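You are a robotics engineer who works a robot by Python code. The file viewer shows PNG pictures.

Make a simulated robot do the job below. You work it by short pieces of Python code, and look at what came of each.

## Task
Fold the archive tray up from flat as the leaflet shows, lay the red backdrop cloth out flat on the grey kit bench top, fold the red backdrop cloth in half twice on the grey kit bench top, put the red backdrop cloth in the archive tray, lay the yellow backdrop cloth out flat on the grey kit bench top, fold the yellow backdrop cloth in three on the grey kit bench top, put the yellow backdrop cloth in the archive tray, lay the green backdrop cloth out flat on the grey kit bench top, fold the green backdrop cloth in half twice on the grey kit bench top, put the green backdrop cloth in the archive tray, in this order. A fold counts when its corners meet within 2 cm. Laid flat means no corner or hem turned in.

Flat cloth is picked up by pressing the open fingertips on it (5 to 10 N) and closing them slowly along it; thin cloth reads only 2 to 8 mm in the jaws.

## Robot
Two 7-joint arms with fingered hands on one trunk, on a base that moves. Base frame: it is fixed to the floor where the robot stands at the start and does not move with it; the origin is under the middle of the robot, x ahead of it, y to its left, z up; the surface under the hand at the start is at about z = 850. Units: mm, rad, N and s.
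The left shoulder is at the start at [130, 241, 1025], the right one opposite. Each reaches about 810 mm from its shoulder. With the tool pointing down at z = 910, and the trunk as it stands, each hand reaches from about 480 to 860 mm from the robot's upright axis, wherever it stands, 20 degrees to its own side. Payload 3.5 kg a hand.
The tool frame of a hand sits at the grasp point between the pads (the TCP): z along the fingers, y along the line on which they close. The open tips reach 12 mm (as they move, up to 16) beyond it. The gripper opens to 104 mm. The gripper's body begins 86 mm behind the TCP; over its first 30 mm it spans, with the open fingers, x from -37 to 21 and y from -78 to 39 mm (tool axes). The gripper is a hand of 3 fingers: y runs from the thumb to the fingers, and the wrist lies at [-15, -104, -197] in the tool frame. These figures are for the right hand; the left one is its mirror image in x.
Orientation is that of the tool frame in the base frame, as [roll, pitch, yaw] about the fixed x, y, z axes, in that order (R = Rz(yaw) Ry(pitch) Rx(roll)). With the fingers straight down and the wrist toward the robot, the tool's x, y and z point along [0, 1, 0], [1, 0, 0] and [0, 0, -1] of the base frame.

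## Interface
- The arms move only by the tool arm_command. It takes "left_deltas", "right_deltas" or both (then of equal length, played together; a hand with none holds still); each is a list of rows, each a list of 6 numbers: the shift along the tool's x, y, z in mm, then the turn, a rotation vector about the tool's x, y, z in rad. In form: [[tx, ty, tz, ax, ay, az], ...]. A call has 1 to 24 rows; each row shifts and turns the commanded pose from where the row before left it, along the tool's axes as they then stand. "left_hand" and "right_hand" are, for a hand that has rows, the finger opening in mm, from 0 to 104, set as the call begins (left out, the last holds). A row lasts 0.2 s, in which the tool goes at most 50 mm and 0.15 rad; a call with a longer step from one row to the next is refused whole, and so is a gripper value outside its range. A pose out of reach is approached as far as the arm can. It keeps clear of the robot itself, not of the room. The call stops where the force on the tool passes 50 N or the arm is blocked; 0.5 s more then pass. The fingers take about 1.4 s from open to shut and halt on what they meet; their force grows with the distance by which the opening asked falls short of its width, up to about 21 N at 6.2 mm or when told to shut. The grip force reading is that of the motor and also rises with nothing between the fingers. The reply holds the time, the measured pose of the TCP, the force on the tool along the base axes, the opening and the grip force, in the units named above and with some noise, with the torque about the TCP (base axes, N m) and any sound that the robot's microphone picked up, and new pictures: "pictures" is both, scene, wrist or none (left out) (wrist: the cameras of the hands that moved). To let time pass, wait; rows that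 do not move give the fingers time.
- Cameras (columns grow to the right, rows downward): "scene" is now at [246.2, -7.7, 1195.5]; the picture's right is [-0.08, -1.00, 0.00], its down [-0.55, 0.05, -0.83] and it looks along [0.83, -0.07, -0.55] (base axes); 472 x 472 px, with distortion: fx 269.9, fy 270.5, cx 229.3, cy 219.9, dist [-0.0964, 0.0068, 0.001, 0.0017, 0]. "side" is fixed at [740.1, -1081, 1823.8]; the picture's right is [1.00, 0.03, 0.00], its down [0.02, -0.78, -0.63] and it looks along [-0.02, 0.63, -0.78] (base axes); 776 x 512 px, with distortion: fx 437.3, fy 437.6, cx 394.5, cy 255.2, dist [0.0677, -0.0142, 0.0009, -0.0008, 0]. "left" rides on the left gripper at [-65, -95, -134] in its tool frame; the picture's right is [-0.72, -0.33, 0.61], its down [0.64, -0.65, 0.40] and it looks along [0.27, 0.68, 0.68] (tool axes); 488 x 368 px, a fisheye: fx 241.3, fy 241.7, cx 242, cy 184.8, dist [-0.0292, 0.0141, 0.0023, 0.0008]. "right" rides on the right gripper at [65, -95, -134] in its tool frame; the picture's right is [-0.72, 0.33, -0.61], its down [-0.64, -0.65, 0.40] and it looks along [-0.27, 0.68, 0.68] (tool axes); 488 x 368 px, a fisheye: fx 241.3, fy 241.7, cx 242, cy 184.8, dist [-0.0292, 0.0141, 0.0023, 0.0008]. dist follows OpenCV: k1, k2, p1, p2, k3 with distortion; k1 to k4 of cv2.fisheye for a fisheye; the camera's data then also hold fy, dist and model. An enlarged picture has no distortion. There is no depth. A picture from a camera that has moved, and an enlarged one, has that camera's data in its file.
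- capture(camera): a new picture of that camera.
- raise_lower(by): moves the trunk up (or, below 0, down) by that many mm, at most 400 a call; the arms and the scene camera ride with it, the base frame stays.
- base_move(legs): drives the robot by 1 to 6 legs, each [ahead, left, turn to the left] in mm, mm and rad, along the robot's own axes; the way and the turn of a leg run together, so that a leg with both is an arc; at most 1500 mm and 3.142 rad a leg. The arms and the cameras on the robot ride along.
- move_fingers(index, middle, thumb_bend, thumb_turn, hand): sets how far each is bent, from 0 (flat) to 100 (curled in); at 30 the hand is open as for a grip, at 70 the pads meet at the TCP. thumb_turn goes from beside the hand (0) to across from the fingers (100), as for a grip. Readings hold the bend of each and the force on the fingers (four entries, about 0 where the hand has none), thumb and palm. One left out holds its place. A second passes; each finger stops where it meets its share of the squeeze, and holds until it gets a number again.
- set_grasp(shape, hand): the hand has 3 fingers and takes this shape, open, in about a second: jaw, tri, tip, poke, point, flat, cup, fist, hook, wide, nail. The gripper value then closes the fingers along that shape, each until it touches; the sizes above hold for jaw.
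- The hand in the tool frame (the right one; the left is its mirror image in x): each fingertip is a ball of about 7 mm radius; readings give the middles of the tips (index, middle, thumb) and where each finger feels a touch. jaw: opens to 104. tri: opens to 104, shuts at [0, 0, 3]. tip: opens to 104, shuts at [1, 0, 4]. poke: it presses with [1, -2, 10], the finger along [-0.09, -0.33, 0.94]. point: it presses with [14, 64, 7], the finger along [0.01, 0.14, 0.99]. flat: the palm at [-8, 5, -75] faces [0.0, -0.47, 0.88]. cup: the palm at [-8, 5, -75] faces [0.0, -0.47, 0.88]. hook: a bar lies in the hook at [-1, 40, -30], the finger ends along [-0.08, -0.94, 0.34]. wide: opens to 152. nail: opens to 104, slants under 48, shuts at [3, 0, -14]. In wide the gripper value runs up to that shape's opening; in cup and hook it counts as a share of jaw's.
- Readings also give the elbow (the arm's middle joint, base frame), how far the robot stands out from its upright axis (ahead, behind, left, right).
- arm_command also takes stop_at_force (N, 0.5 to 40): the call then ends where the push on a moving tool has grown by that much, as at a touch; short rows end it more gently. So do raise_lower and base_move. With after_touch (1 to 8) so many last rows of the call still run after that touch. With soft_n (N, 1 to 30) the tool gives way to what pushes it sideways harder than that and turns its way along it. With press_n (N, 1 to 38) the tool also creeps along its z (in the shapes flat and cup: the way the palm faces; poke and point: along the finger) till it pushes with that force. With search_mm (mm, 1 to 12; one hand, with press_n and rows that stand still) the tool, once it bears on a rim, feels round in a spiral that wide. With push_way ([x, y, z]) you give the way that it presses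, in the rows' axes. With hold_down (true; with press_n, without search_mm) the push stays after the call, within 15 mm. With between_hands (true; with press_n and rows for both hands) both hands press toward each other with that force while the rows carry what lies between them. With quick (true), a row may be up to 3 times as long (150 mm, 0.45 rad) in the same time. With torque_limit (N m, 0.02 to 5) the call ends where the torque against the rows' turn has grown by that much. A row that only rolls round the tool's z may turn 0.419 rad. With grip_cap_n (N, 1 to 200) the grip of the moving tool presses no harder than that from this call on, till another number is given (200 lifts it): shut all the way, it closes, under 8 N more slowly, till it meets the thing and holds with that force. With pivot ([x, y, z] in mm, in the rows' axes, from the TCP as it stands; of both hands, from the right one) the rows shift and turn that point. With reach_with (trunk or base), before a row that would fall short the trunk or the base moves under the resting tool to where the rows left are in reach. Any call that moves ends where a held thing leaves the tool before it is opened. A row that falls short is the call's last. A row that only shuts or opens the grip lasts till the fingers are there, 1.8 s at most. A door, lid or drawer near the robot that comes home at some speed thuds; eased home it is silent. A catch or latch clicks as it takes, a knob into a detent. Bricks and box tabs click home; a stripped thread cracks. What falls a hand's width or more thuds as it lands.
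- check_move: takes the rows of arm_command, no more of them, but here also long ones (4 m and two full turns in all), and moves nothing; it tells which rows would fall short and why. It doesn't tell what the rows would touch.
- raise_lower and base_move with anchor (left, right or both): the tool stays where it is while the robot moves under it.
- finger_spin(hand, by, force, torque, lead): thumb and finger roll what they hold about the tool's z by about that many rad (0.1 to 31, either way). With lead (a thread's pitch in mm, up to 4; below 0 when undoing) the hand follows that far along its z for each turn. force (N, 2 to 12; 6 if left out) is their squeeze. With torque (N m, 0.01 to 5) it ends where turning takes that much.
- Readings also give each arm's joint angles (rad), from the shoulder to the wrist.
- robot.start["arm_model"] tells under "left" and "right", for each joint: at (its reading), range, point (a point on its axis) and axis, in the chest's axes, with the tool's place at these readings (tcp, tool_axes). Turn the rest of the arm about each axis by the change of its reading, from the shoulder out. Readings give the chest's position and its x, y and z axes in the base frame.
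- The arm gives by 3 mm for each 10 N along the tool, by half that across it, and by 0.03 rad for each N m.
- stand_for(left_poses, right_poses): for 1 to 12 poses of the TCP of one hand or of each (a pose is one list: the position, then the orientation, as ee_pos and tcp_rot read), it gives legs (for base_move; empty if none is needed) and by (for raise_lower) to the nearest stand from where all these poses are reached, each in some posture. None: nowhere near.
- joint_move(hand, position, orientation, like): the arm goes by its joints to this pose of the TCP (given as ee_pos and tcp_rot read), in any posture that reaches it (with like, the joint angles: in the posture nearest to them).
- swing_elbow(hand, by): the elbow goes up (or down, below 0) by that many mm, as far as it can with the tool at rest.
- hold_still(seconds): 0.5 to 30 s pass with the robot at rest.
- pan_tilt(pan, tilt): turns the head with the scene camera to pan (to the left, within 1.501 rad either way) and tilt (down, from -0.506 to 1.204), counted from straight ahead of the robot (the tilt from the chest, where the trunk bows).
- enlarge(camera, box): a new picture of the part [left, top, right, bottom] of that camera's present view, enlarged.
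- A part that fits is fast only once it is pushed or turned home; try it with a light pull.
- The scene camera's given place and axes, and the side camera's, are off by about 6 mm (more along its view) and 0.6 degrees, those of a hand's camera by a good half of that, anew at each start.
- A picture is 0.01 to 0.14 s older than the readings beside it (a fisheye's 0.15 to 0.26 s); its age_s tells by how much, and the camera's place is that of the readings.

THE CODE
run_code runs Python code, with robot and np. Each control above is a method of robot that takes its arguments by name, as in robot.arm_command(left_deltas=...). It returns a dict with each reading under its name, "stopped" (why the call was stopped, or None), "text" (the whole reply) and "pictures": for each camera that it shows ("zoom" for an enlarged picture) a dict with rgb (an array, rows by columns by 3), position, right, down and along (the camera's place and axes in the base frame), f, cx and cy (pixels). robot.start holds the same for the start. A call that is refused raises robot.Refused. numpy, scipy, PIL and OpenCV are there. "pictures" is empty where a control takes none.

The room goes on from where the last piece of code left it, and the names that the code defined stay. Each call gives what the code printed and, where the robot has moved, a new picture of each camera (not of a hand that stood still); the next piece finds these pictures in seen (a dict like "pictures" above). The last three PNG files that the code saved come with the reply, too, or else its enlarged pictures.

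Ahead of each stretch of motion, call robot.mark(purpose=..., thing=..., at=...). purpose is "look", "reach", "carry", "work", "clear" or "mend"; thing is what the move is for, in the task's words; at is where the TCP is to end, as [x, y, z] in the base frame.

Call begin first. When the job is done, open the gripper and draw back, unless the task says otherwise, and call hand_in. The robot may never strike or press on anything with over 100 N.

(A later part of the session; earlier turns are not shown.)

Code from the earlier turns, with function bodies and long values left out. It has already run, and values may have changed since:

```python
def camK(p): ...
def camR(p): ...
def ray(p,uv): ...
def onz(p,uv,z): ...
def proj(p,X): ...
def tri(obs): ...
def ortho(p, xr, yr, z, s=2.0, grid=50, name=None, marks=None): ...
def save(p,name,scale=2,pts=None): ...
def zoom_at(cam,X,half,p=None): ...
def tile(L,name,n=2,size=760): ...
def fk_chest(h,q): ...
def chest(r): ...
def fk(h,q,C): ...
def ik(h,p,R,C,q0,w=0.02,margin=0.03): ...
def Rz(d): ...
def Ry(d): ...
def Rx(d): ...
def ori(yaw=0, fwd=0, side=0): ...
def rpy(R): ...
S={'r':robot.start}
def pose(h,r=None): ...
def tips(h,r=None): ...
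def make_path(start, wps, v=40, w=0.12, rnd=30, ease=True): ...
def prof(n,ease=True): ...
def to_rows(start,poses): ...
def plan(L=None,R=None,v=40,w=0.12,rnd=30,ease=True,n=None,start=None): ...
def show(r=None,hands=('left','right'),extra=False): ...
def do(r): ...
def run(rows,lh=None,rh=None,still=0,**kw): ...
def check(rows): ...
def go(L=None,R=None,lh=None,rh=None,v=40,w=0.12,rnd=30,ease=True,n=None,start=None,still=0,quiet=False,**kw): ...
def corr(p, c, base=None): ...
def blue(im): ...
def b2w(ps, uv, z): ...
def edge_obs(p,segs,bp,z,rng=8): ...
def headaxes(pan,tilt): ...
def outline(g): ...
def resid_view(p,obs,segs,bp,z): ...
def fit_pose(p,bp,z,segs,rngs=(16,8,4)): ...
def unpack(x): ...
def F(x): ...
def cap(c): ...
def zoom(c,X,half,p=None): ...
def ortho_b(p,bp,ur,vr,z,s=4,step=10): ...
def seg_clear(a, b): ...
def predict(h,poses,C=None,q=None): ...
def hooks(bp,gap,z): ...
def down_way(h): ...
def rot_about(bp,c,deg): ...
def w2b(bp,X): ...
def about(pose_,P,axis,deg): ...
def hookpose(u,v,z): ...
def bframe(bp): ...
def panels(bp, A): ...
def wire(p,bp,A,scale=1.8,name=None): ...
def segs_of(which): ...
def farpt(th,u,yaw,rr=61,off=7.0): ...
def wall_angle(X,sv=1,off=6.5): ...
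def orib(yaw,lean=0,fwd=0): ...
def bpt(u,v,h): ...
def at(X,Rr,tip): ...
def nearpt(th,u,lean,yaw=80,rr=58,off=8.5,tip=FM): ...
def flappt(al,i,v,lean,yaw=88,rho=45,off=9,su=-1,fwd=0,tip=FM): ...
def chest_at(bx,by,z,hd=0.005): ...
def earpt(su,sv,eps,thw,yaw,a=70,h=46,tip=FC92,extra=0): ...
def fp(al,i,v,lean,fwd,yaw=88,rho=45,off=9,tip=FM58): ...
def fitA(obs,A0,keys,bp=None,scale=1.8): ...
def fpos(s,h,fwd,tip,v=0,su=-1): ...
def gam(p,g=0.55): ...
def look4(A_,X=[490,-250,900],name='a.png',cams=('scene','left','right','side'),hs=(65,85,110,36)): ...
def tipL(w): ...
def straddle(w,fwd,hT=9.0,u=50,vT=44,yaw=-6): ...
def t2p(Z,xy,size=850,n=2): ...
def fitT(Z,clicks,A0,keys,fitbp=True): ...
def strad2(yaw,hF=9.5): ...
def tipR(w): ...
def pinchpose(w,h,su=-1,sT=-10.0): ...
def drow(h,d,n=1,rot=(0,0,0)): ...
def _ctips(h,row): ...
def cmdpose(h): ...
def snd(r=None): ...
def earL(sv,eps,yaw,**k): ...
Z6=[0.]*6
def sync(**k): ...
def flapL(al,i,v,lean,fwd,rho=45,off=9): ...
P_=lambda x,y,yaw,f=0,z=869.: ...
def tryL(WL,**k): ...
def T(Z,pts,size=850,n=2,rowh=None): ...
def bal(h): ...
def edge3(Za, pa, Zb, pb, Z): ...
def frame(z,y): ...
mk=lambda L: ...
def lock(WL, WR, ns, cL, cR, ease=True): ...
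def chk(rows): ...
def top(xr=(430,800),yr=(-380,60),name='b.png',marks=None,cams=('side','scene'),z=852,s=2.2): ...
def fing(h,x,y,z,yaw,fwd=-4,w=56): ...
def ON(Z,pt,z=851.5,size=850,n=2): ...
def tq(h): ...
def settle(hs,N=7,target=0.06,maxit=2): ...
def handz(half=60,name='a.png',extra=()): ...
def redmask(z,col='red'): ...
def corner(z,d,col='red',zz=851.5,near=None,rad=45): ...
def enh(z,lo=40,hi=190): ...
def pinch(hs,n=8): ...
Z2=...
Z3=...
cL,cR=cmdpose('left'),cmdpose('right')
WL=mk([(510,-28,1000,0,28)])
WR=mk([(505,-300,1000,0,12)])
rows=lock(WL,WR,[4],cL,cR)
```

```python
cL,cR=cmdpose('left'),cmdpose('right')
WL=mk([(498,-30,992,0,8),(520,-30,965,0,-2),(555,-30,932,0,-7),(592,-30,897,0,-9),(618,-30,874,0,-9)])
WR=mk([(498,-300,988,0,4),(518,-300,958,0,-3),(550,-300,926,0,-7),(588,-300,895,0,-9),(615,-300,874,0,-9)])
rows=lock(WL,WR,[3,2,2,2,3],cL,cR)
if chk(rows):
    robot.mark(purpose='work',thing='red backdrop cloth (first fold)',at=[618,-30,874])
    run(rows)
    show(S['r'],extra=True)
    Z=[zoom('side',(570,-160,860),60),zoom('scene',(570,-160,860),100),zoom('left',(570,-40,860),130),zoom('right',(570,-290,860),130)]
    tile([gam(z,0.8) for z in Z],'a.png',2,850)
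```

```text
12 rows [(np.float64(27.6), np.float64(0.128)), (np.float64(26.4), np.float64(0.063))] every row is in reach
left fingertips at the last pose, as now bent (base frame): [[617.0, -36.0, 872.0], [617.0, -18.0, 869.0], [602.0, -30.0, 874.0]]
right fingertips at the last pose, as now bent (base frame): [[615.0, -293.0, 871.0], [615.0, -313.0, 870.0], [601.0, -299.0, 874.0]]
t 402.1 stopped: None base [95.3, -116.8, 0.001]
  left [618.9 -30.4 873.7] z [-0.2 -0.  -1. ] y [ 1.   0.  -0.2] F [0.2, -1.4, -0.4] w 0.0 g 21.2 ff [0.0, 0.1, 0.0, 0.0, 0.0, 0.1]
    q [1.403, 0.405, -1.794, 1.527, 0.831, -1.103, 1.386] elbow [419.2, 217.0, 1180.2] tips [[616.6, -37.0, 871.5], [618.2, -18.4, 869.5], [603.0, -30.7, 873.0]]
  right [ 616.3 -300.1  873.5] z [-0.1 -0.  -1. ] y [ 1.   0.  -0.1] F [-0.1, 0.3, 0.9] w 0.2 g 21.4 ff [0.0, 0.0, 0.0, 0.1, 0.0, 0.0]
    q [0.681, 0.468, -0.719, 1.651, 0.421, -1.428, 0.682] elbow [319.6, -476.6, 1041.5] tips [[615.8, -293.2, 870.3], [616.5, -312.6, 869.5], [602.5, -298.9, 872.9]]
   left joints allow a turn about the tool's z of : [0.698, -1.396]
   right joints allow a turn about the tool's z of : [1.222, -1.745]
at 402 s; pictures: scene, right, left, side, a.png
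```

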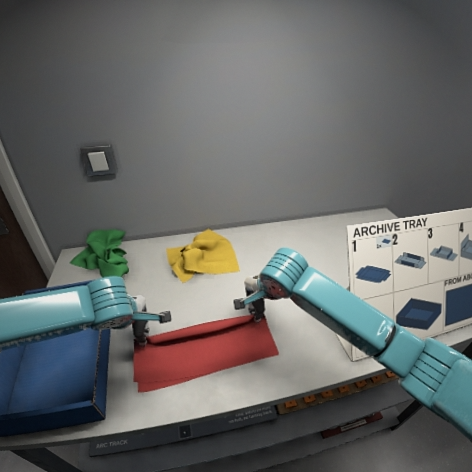

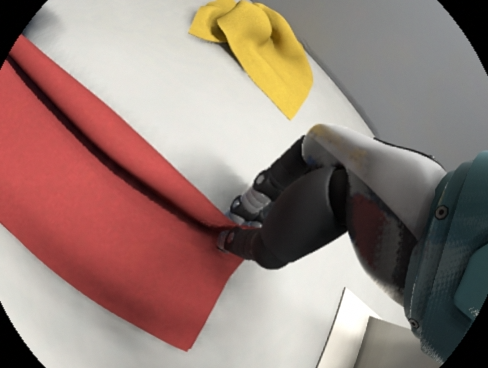

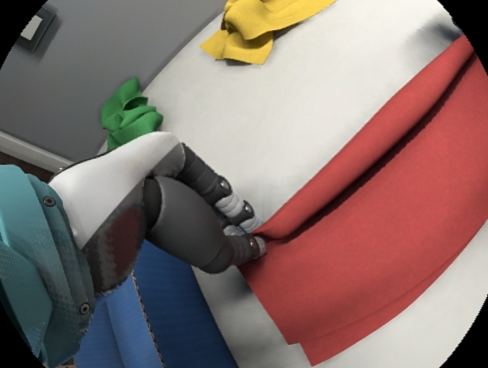

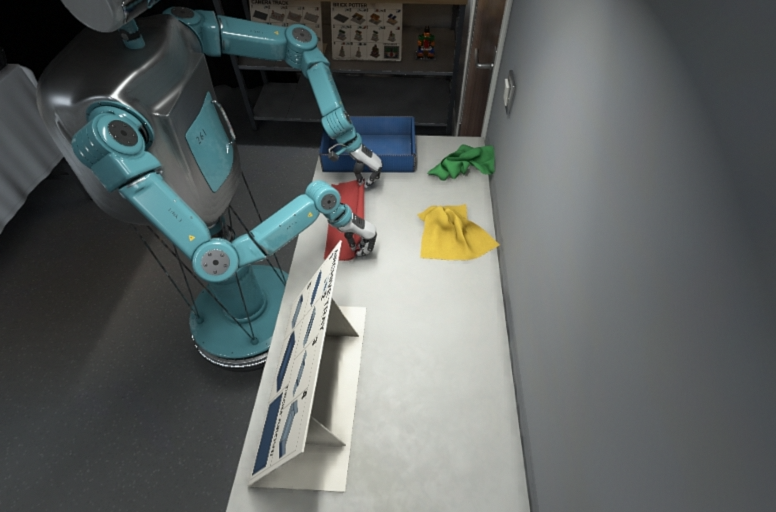

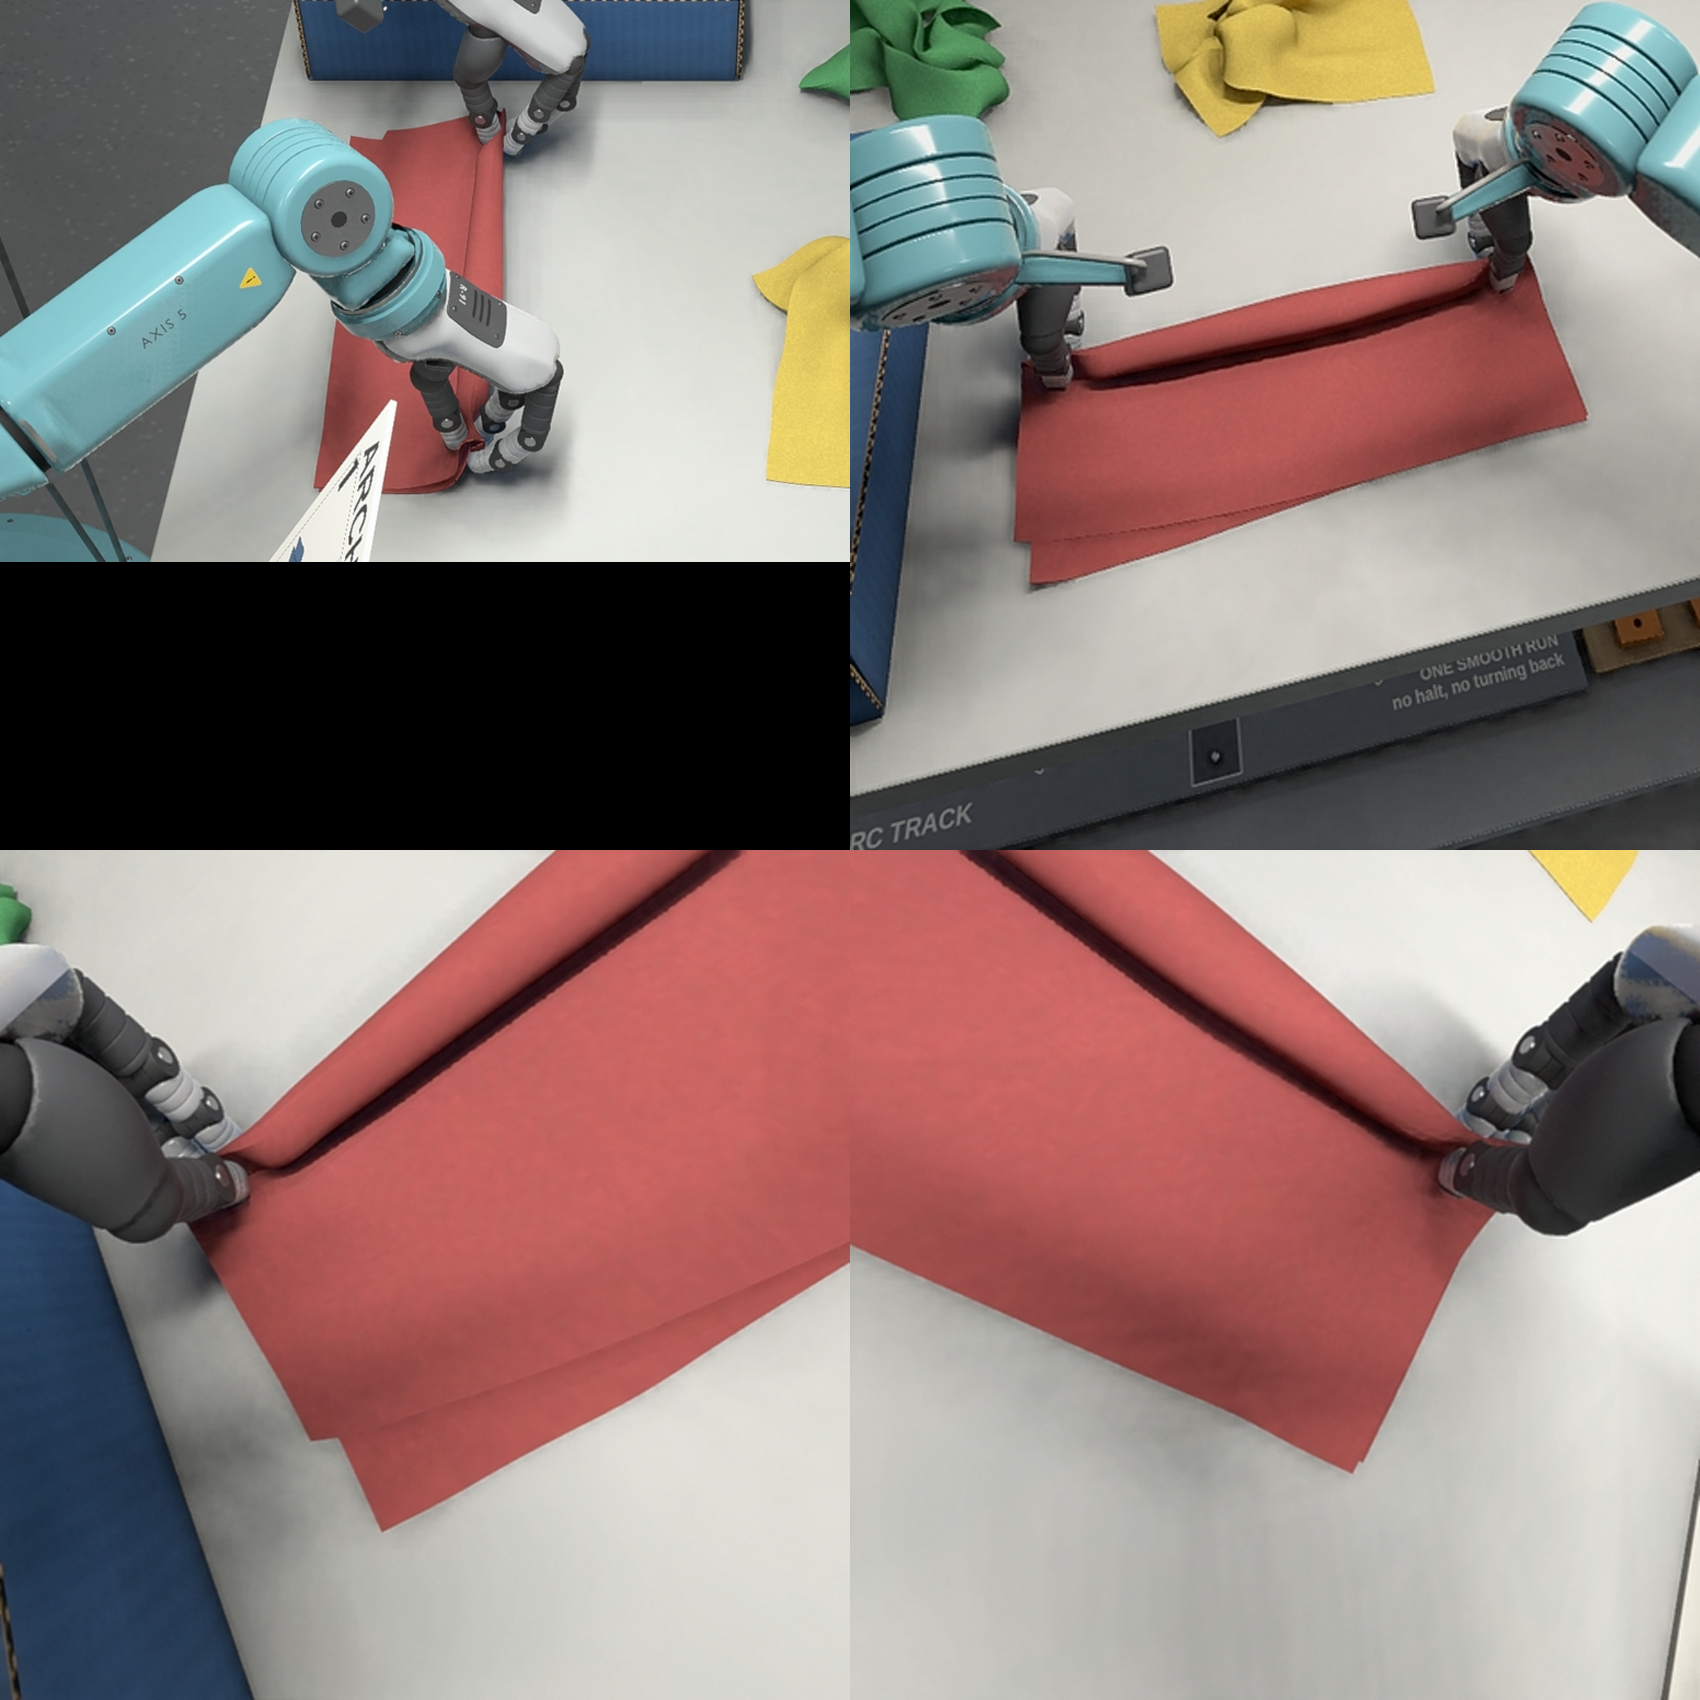

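```python
cL,cR=cmdpose('left'),cmdpose('right')
WL=mk([(620,-30,865.5,0,1.5)])
WR=mk([(618,-300,868,0,-4)])
rows=lock(WL,WR,[3],cL,cR)
if chk(rows):
    run(rows)
    do(robot.arm_command(left_deltas=[Z6]*3,press_n=2))
    print(S['r']['left_contact_force'],pose('left')[0])
    do(robot.arm_command(left_deltas=[Z6]*5,left_hand=52,press_n=2))
    show(S['r'],extra=True)
    Z=[zoom('side',(570,-160,860),60),zoom('scene',(570,-160,860),100),zoom('left',(570,-40,860),130),zoom('right',(570,-290,860),130)]
    tile([gam(z,0.8) for z in Z],'a.png',2,850)
```

```text
3 rows [(np.float64(3.0), np.float64(0.061)), (np.float64(2.2), np.float64(0.029))] every row is in reach
left fingertips at the last pose, as now bent (base frame): [[618.0, -37.0, 863.0], [620.0, -19.0, 862.0], [604.0, -31.0, 862.0]]
right fingertips at the last pose, as now bent (base frame): [[618.0, -292.0, 865.0], [619.0, -312.0, 864.0], [604.0, -298.0, 866.0]]
[0.0, -1.0, 0.9] [620.8 -32.1 865.8]
t 406.3 stopped: None base [95.3, -116.8, 0.001]
  left [619.7 -30.8 862.6] z [ 0.  0. -1.] y [ 1. -0.  0.] F [-2.3, -0.1, 2.7] w 52.3 g 0.1 ff [0.0, 0.1, 0.0, 0.1, 0.0, 0.0]
    q [1.344, 0.433, -1.826, 1.625, 0.525, -1.119, 1.58] elbow [415.8, 224.3, 1163.0] tips [[652.6, -37.0, 858.7], [653.4, -20.3, 858.6], [584.9, -30.1, 859.3]]
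  right [ 617.1 -300.2  868. ] z [-0.1 -0.  -1. ] y [ 1.  -0.  -0.1] F [-0.4, -0.4, 0.3] w 0.2 g 21.1 ff [0.0, 0.0, 0.0, 0.0, 0.0, 0.1]
    q [0.628, 0.489, -0.724, 1.702, 0.339, -1.351, 0.721] elbow [305.7, -483.5, 1033.8] tips [[616.9, -293.3, 864.8], [617.6, -312.7, 864.1], [603.4, -299.0, 866.3]]
   left_mean force : [-0.3, -0.12, 1.2]
   right_mean force : [0.25, 0.09, -0.06]
   left joints allow a turn about the tool's z of : [0.873, -1.745]
at 406 s; pictures: scene, right, left, side, a.png
```

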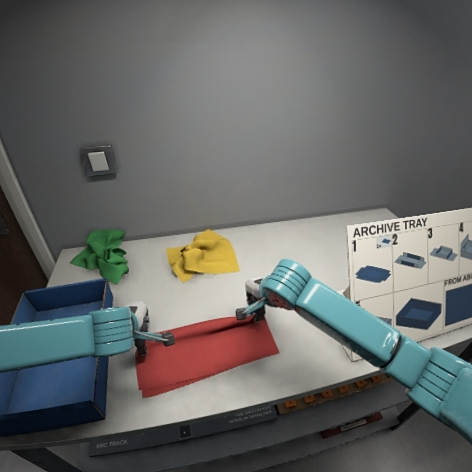

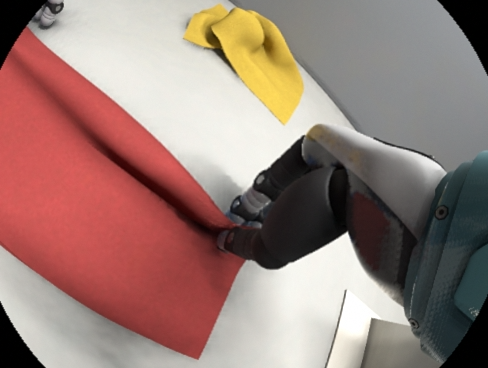

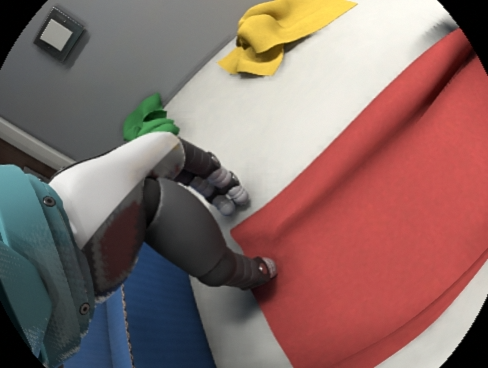

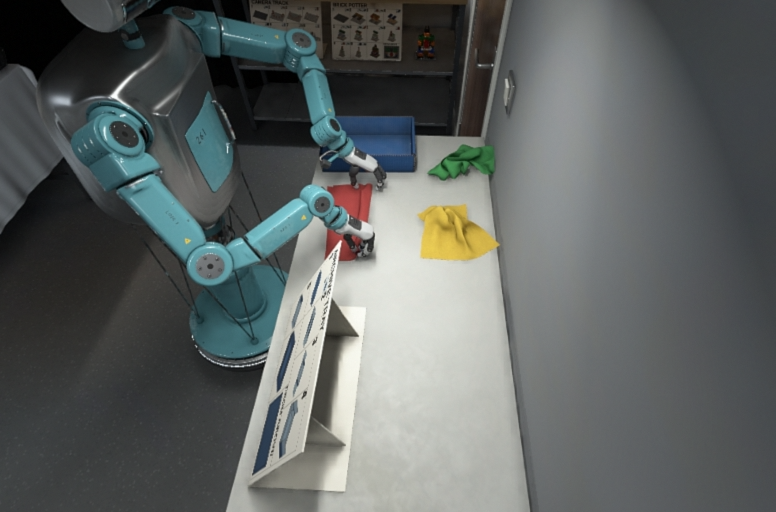

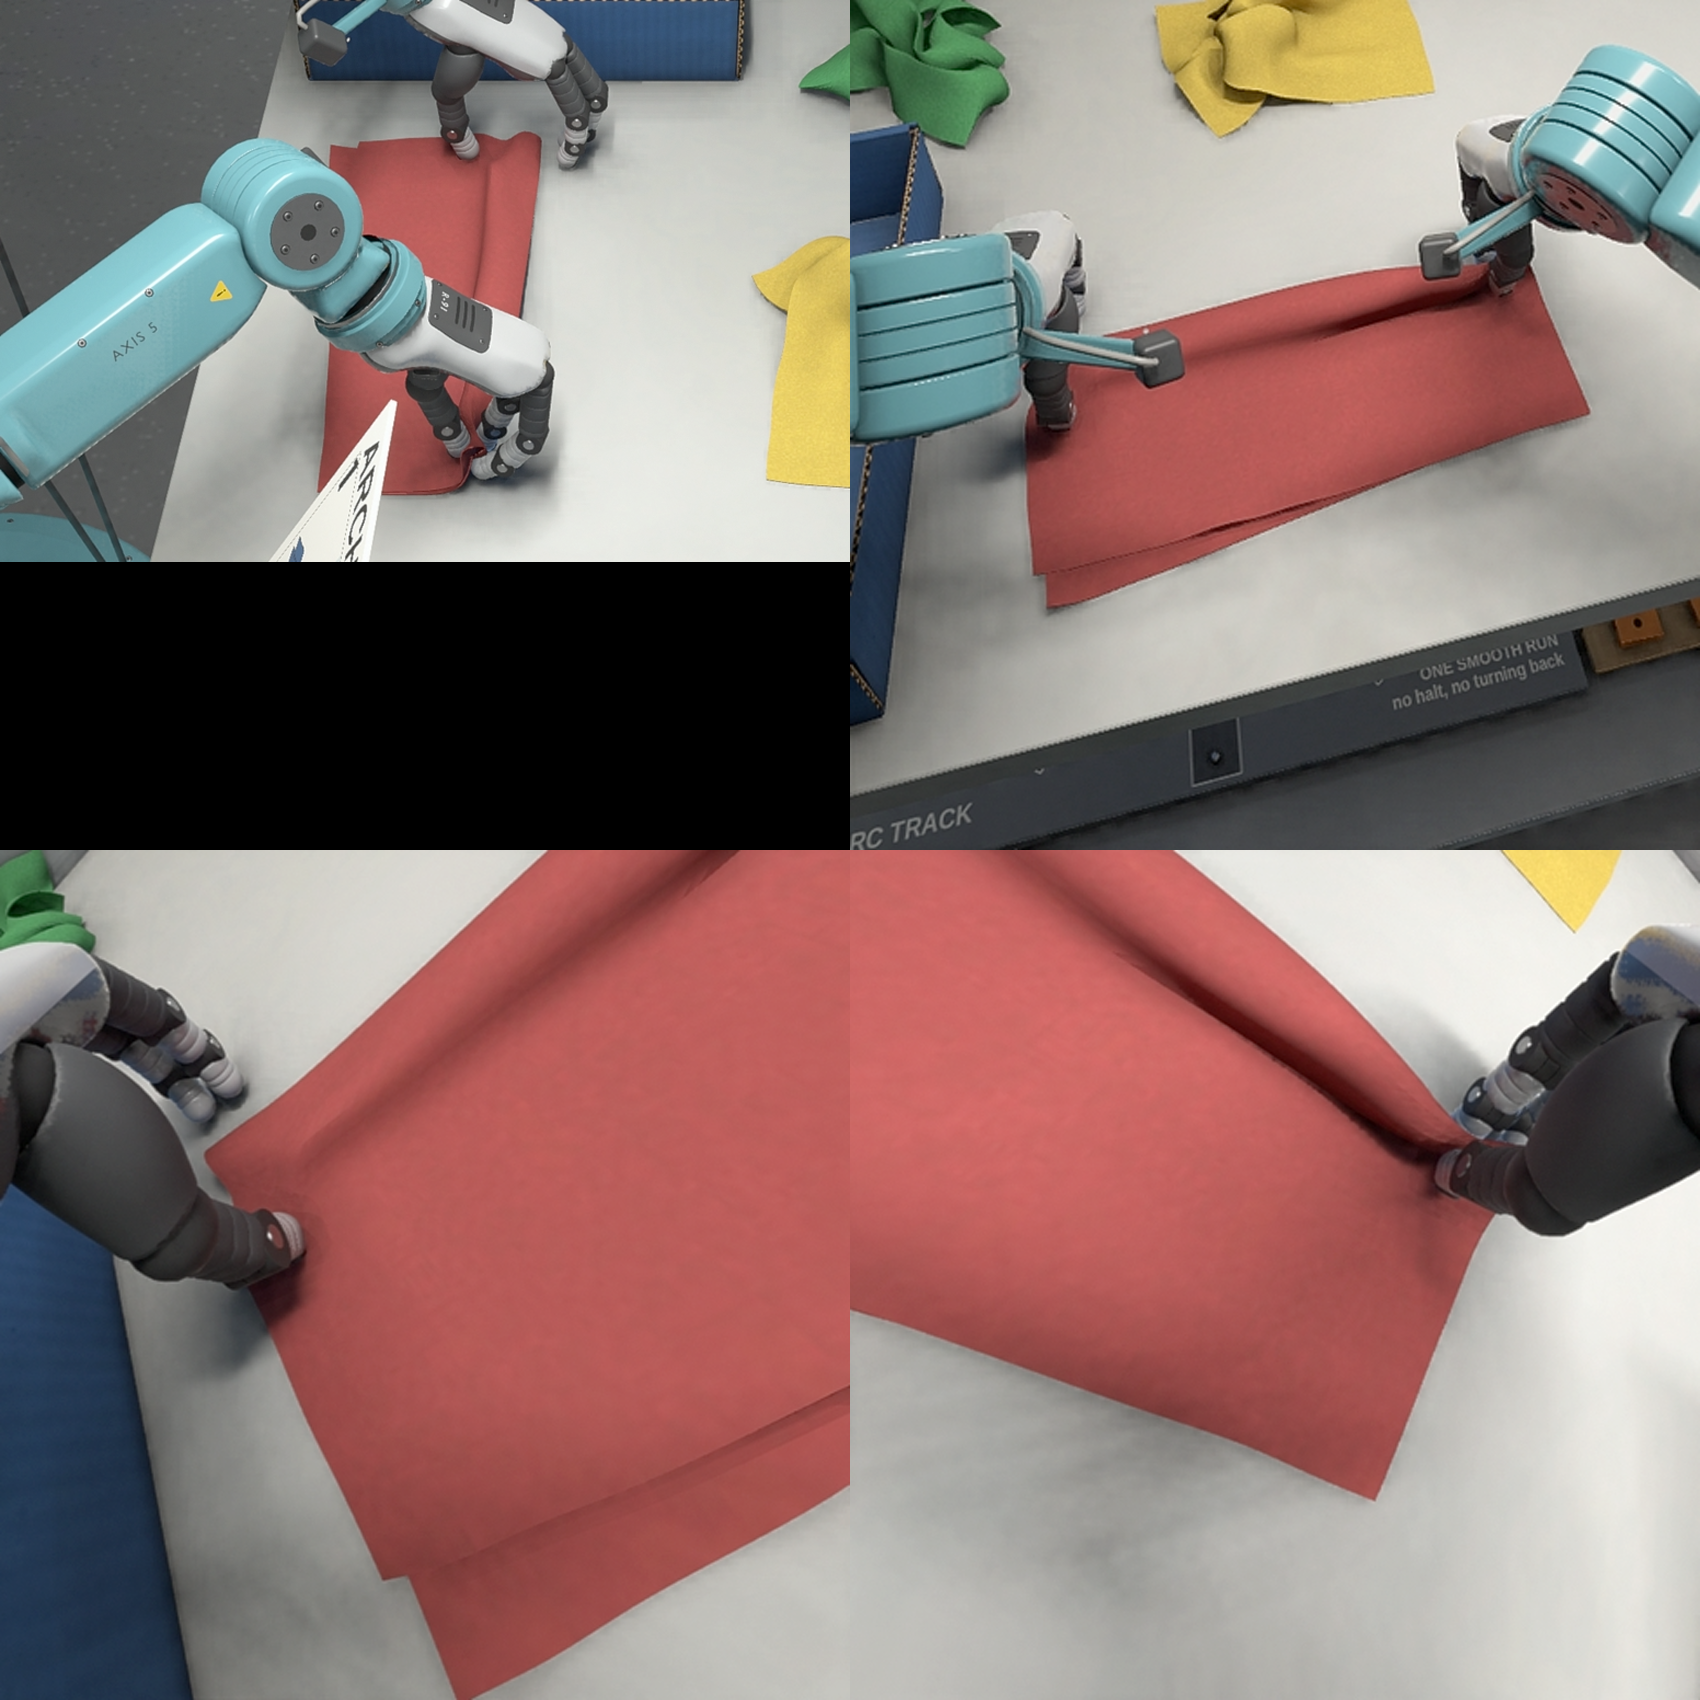

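```python
a=T(Z,[(358,143),(1033,574),(383,1580)]);b=T(Z,[(330,146),(1047,608)]);print(a-b)
T(Z,[(541,140),(205,1153)])
T(Z,[(318,490),(1590,412),(1376,1500)])
print(S['r']['left_contact_force'])
```

```text
[509.2 -15.2 851.3] [1.8 1.  2.3] [[509.1, -17.6], [510.1, -15.8], [508.8, -12.5]]
[491.  -24.1 854.1] [0.3 0.3] [[490.0, -21.1], [492.7, -23.3]]
[18.2  8.9 -2.8]
[636.7  -9.6 852.4] [2.3 2.3] [[635.9, -11.3], [640.0, -6.3]]
[ 520.2 -324.6  852.9] [0.5 0.6 0.7] [[520.3, -323.2], [520.8, -324.6], [519.6, -326.4]]
[-2.3, -0.1, 2.7]
at 406 s; pictures: none, as the robot has not moved
```

```python
rows={'left':drow('left',[-2,0,1.0],1)+drow('left',[-18,-3,0],4)}
run(rows)
show(S['r'],extra=True)
Z=[zoom('side',(570,-160,860),60),zoom('scene',(570,-160,860),100),zoom('left',(560,-40,860),130),zoom('right',(570,-290,860),130)]
tile([gam(z,0.8) for z in Z],'a.png',2,850)
```

```text
t 407.6 stopped: None base [95.3, -116.8, 0.001]
  left [601.6 -33.3 864.2] z [ 0. -0. -1.] y [1. 0. 0.] F [-0.3, 0.4, -0.7] w 51.4 g 0.0 ff [0.1, 0.0, 0.0, 0.0, 0.1, 0.0]
    q [1.332, 0.447, -1.824, 1.703, 0.49, -1.176, 1.62] elbow [412.7, 226.6, 1161.1] tips [[634.5, -39.5, 860.3], [635.3, -22.8, 860.2], [567.7, -33.5, 859.0]]
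  right [ 617.2 -300.2  868. ] z [-0.1 -0.  -1. ] y [ 1.  -0.  -0.1] F [0.7, -0.2, 0.7] w 0.2 g 21.2 ff [0.0, 0.0, 0.0, 0.0, 0.0, 0.0]
    q [0.628, 0.489, -0.724, 1.702, 0.339, -1.351, 0.721] elbow [305.7, -483.5, 1033.8] tips [[617.0, -293.3, 864.8], [617.7, -312.7, 864.1], [603.5, -299.0, 866.3]]
   left joints allow a turn about the tool's z of : [1.047, -1.92]
at 408 s; pictures: scene, left, side, a.png
```

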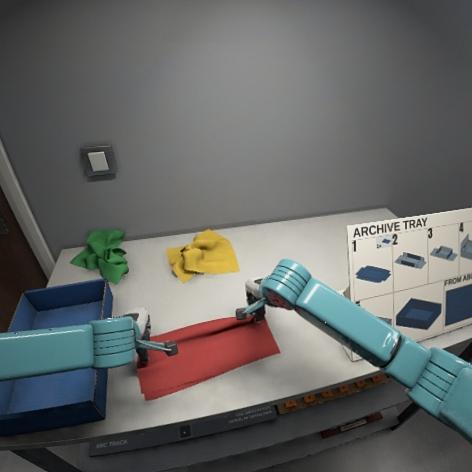

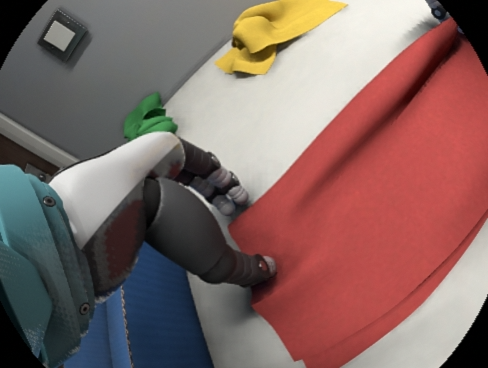

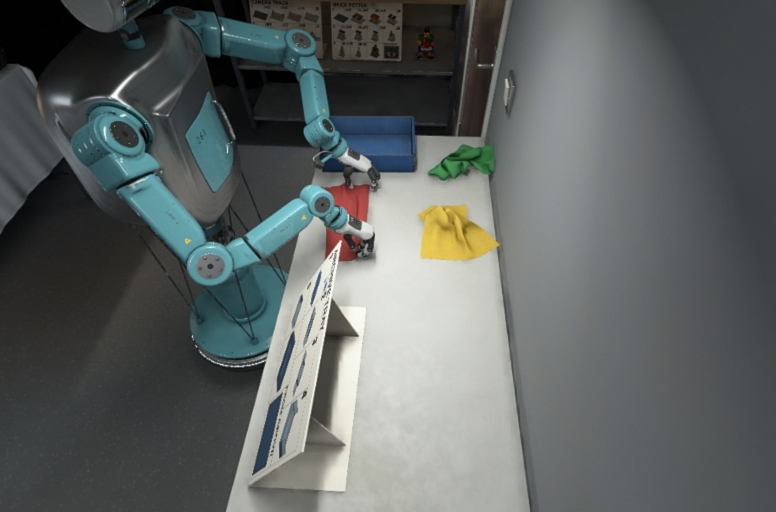

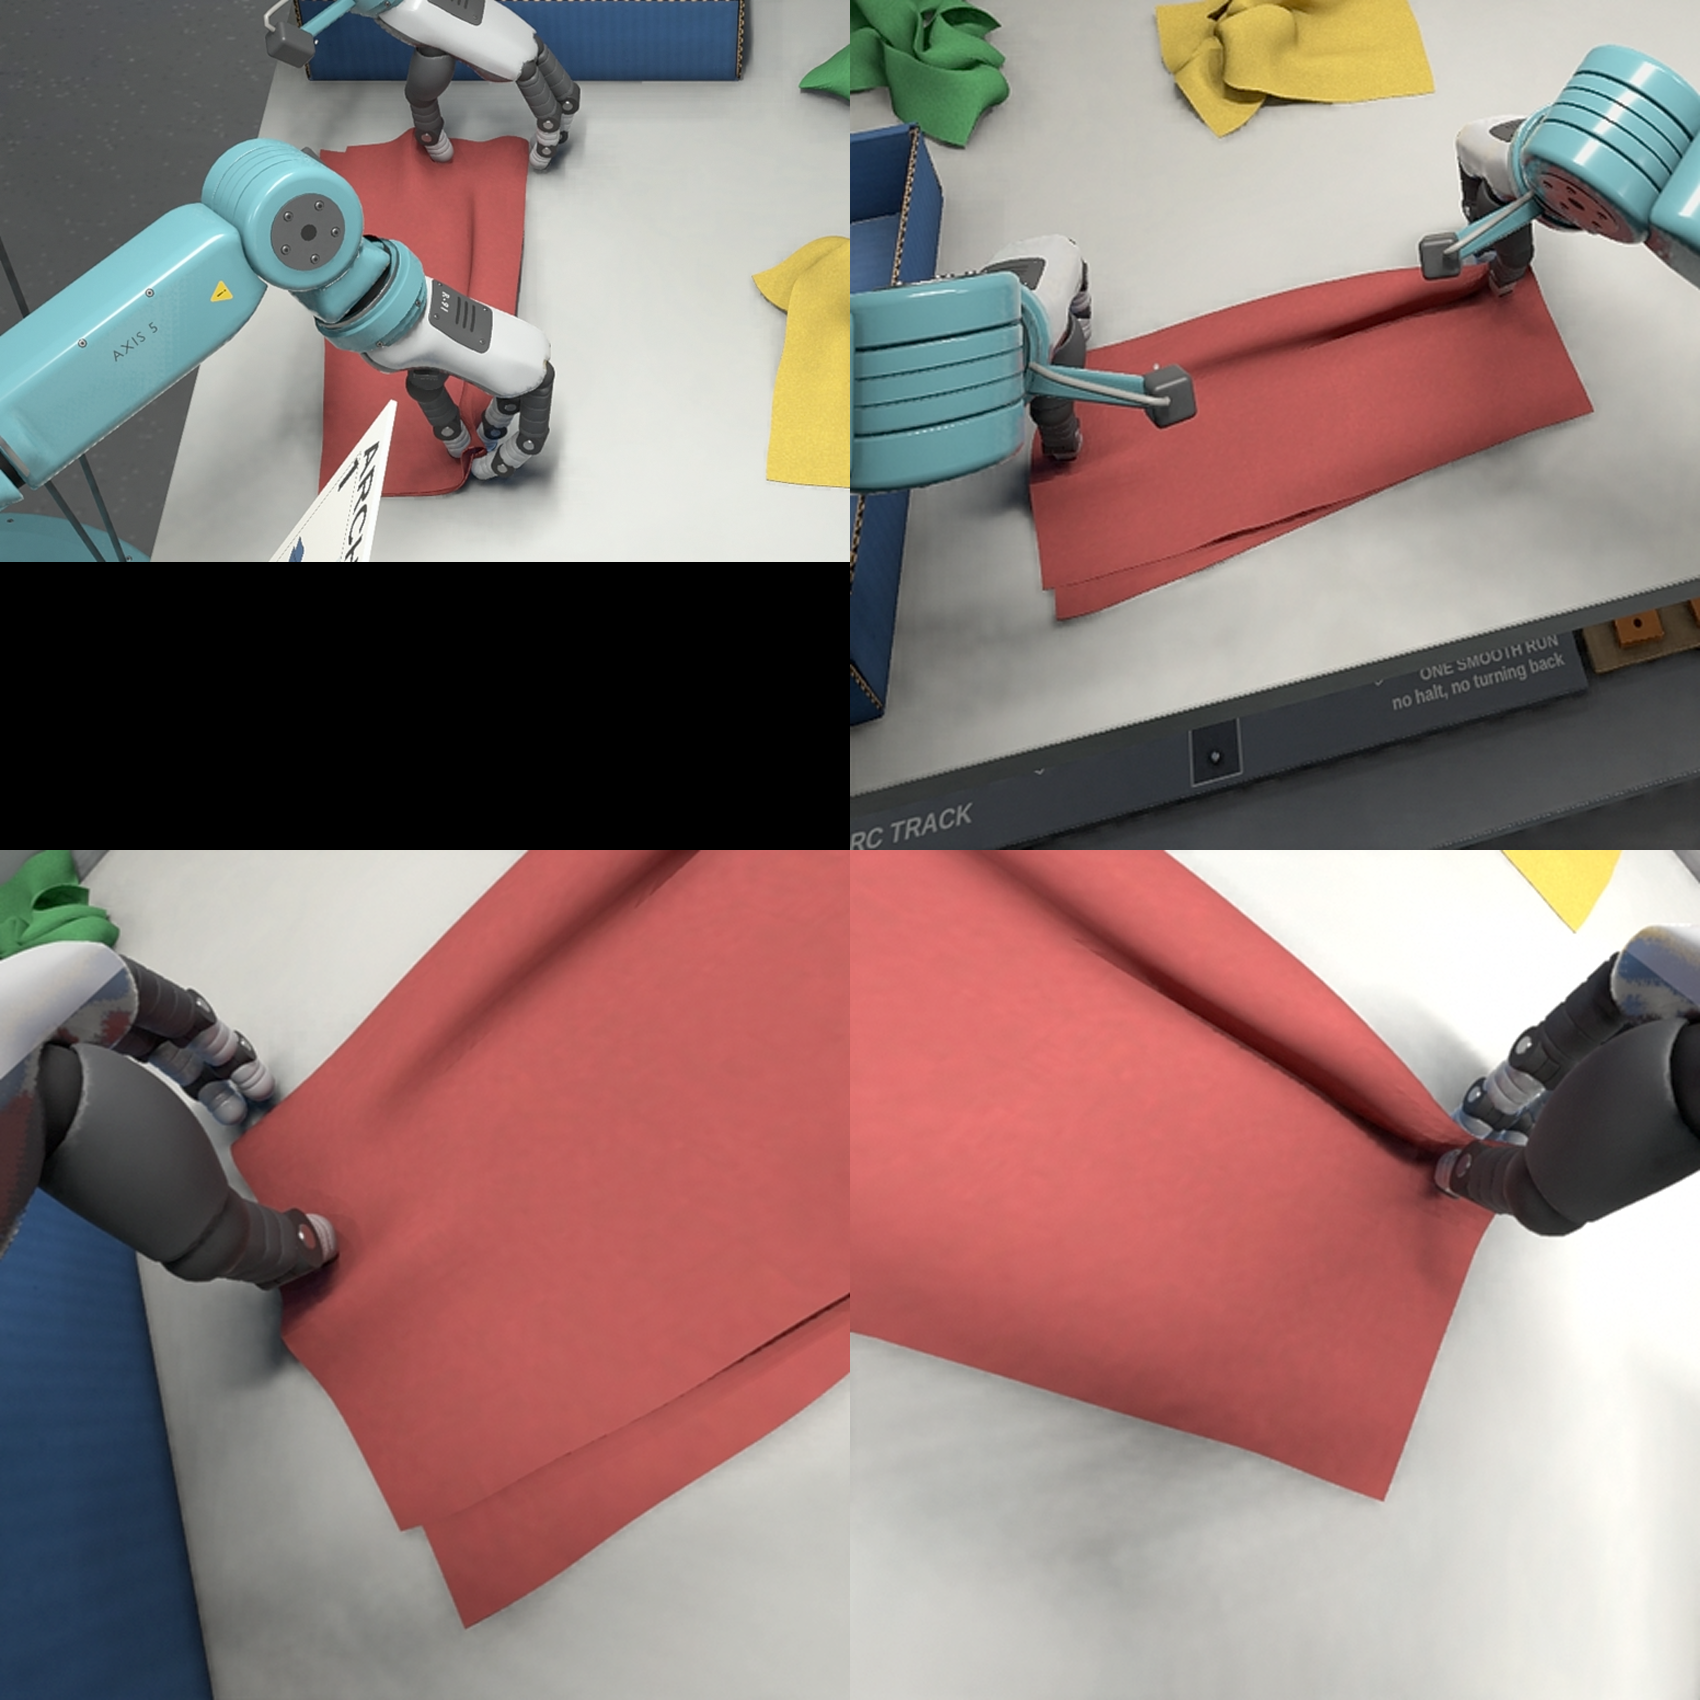

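```python
def thumb(h,x,y,z,yaw,fwd=5,w=52): return at([x,y,z],ori(yaw,fwd),(tipL if h=='left' else tipR)(w)[0])
cL,cR=cmdpose('left'),cmdpose('right')
WL=[thumb('left',563,-35,861.5,0,5),thumb('left',540,-38,862.2,0,7),thumb('left',508,-42,862.2,0,7)]
WR=mk([(618,-300,869,0,-3),(619,-300,872,0,-2),(619,-298,885,0,0)])
rows=lock(WL,WR,[2,3,3],cL,cR)
if chk(rows):
    run(rows,52,52)
    show(S['r'],extra=True)
    Z=[zoom('side',(570,-160,860),60),zoom('scene',(570,-160,860),100),zoom('left',(540,-40,860),130),zoom('right',(570,-290,860),130)]
    tile([gam(z,0.8) for z in Z],'a.png',2,850)
```

```text
8 rows [(np.float64(11.8), np.float64(0.036)), (np.float64(5.8), np.float64(0.014))] every row is in reach
left fingertips at the last pose, as now bent (base frame): [[575.0, -49.0, 869.0], [575.0, -32.0, 869.0], [508.0, -43.0, 860.0]]
right fingertips at the last pose, as now bent (base frame): [[619.0, -291.0, 882.0], [620.0, -311.0, 881.0], [605.0, -297.0, 882.0]]
t 409.8 stopped: None base [95.3, -116.8, 0.001]
  left [542.1 -41.7 870.7] z [ 0.1 -0.  -1. ] y [ 1.  -0.   0.1] F [0.2, 0.3, -0.1] w 52.0 g 0.1 ff [0.0, 0.0, 0.0, 0.1, 0.0, 0.0]
    q [1.26, 0.476, -1.864, 1.96, 0.265, -1.395, 1.792] elbow [400.3, 237.5, 1141.5] tips [[575.2, -48.0, 870.1], [576.0, -31.3, 870.0], [508.3, -42.7, 863.9]]
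  right [ 619.8 -299.4  884.8] z [ 0. -0. -1.] y [1. 0. 0.] F [-0.1, 0.3, 0.0] w 52.6 g 0.2 ff [0.0, 0.0, 0.1, 0.1, 0.1, 0.0]
    q [0.607, 0.508, -0.719, 1.775, 0.29, -1.344, 0.747] elbow [301.2, -489.8, 1034.6] tips [[653.1, -293.4, 881.1], [652.5, -310.3, 881.0], [585.5, -298.5, 881.8]]
   left joints allow a turn about the tool's z of : [1.396, -1.571]
   right joints allow a turn about the tool's z of : [2.269, -2.269]
at 410 s; pictures: scene, right, left, side, a.png
```

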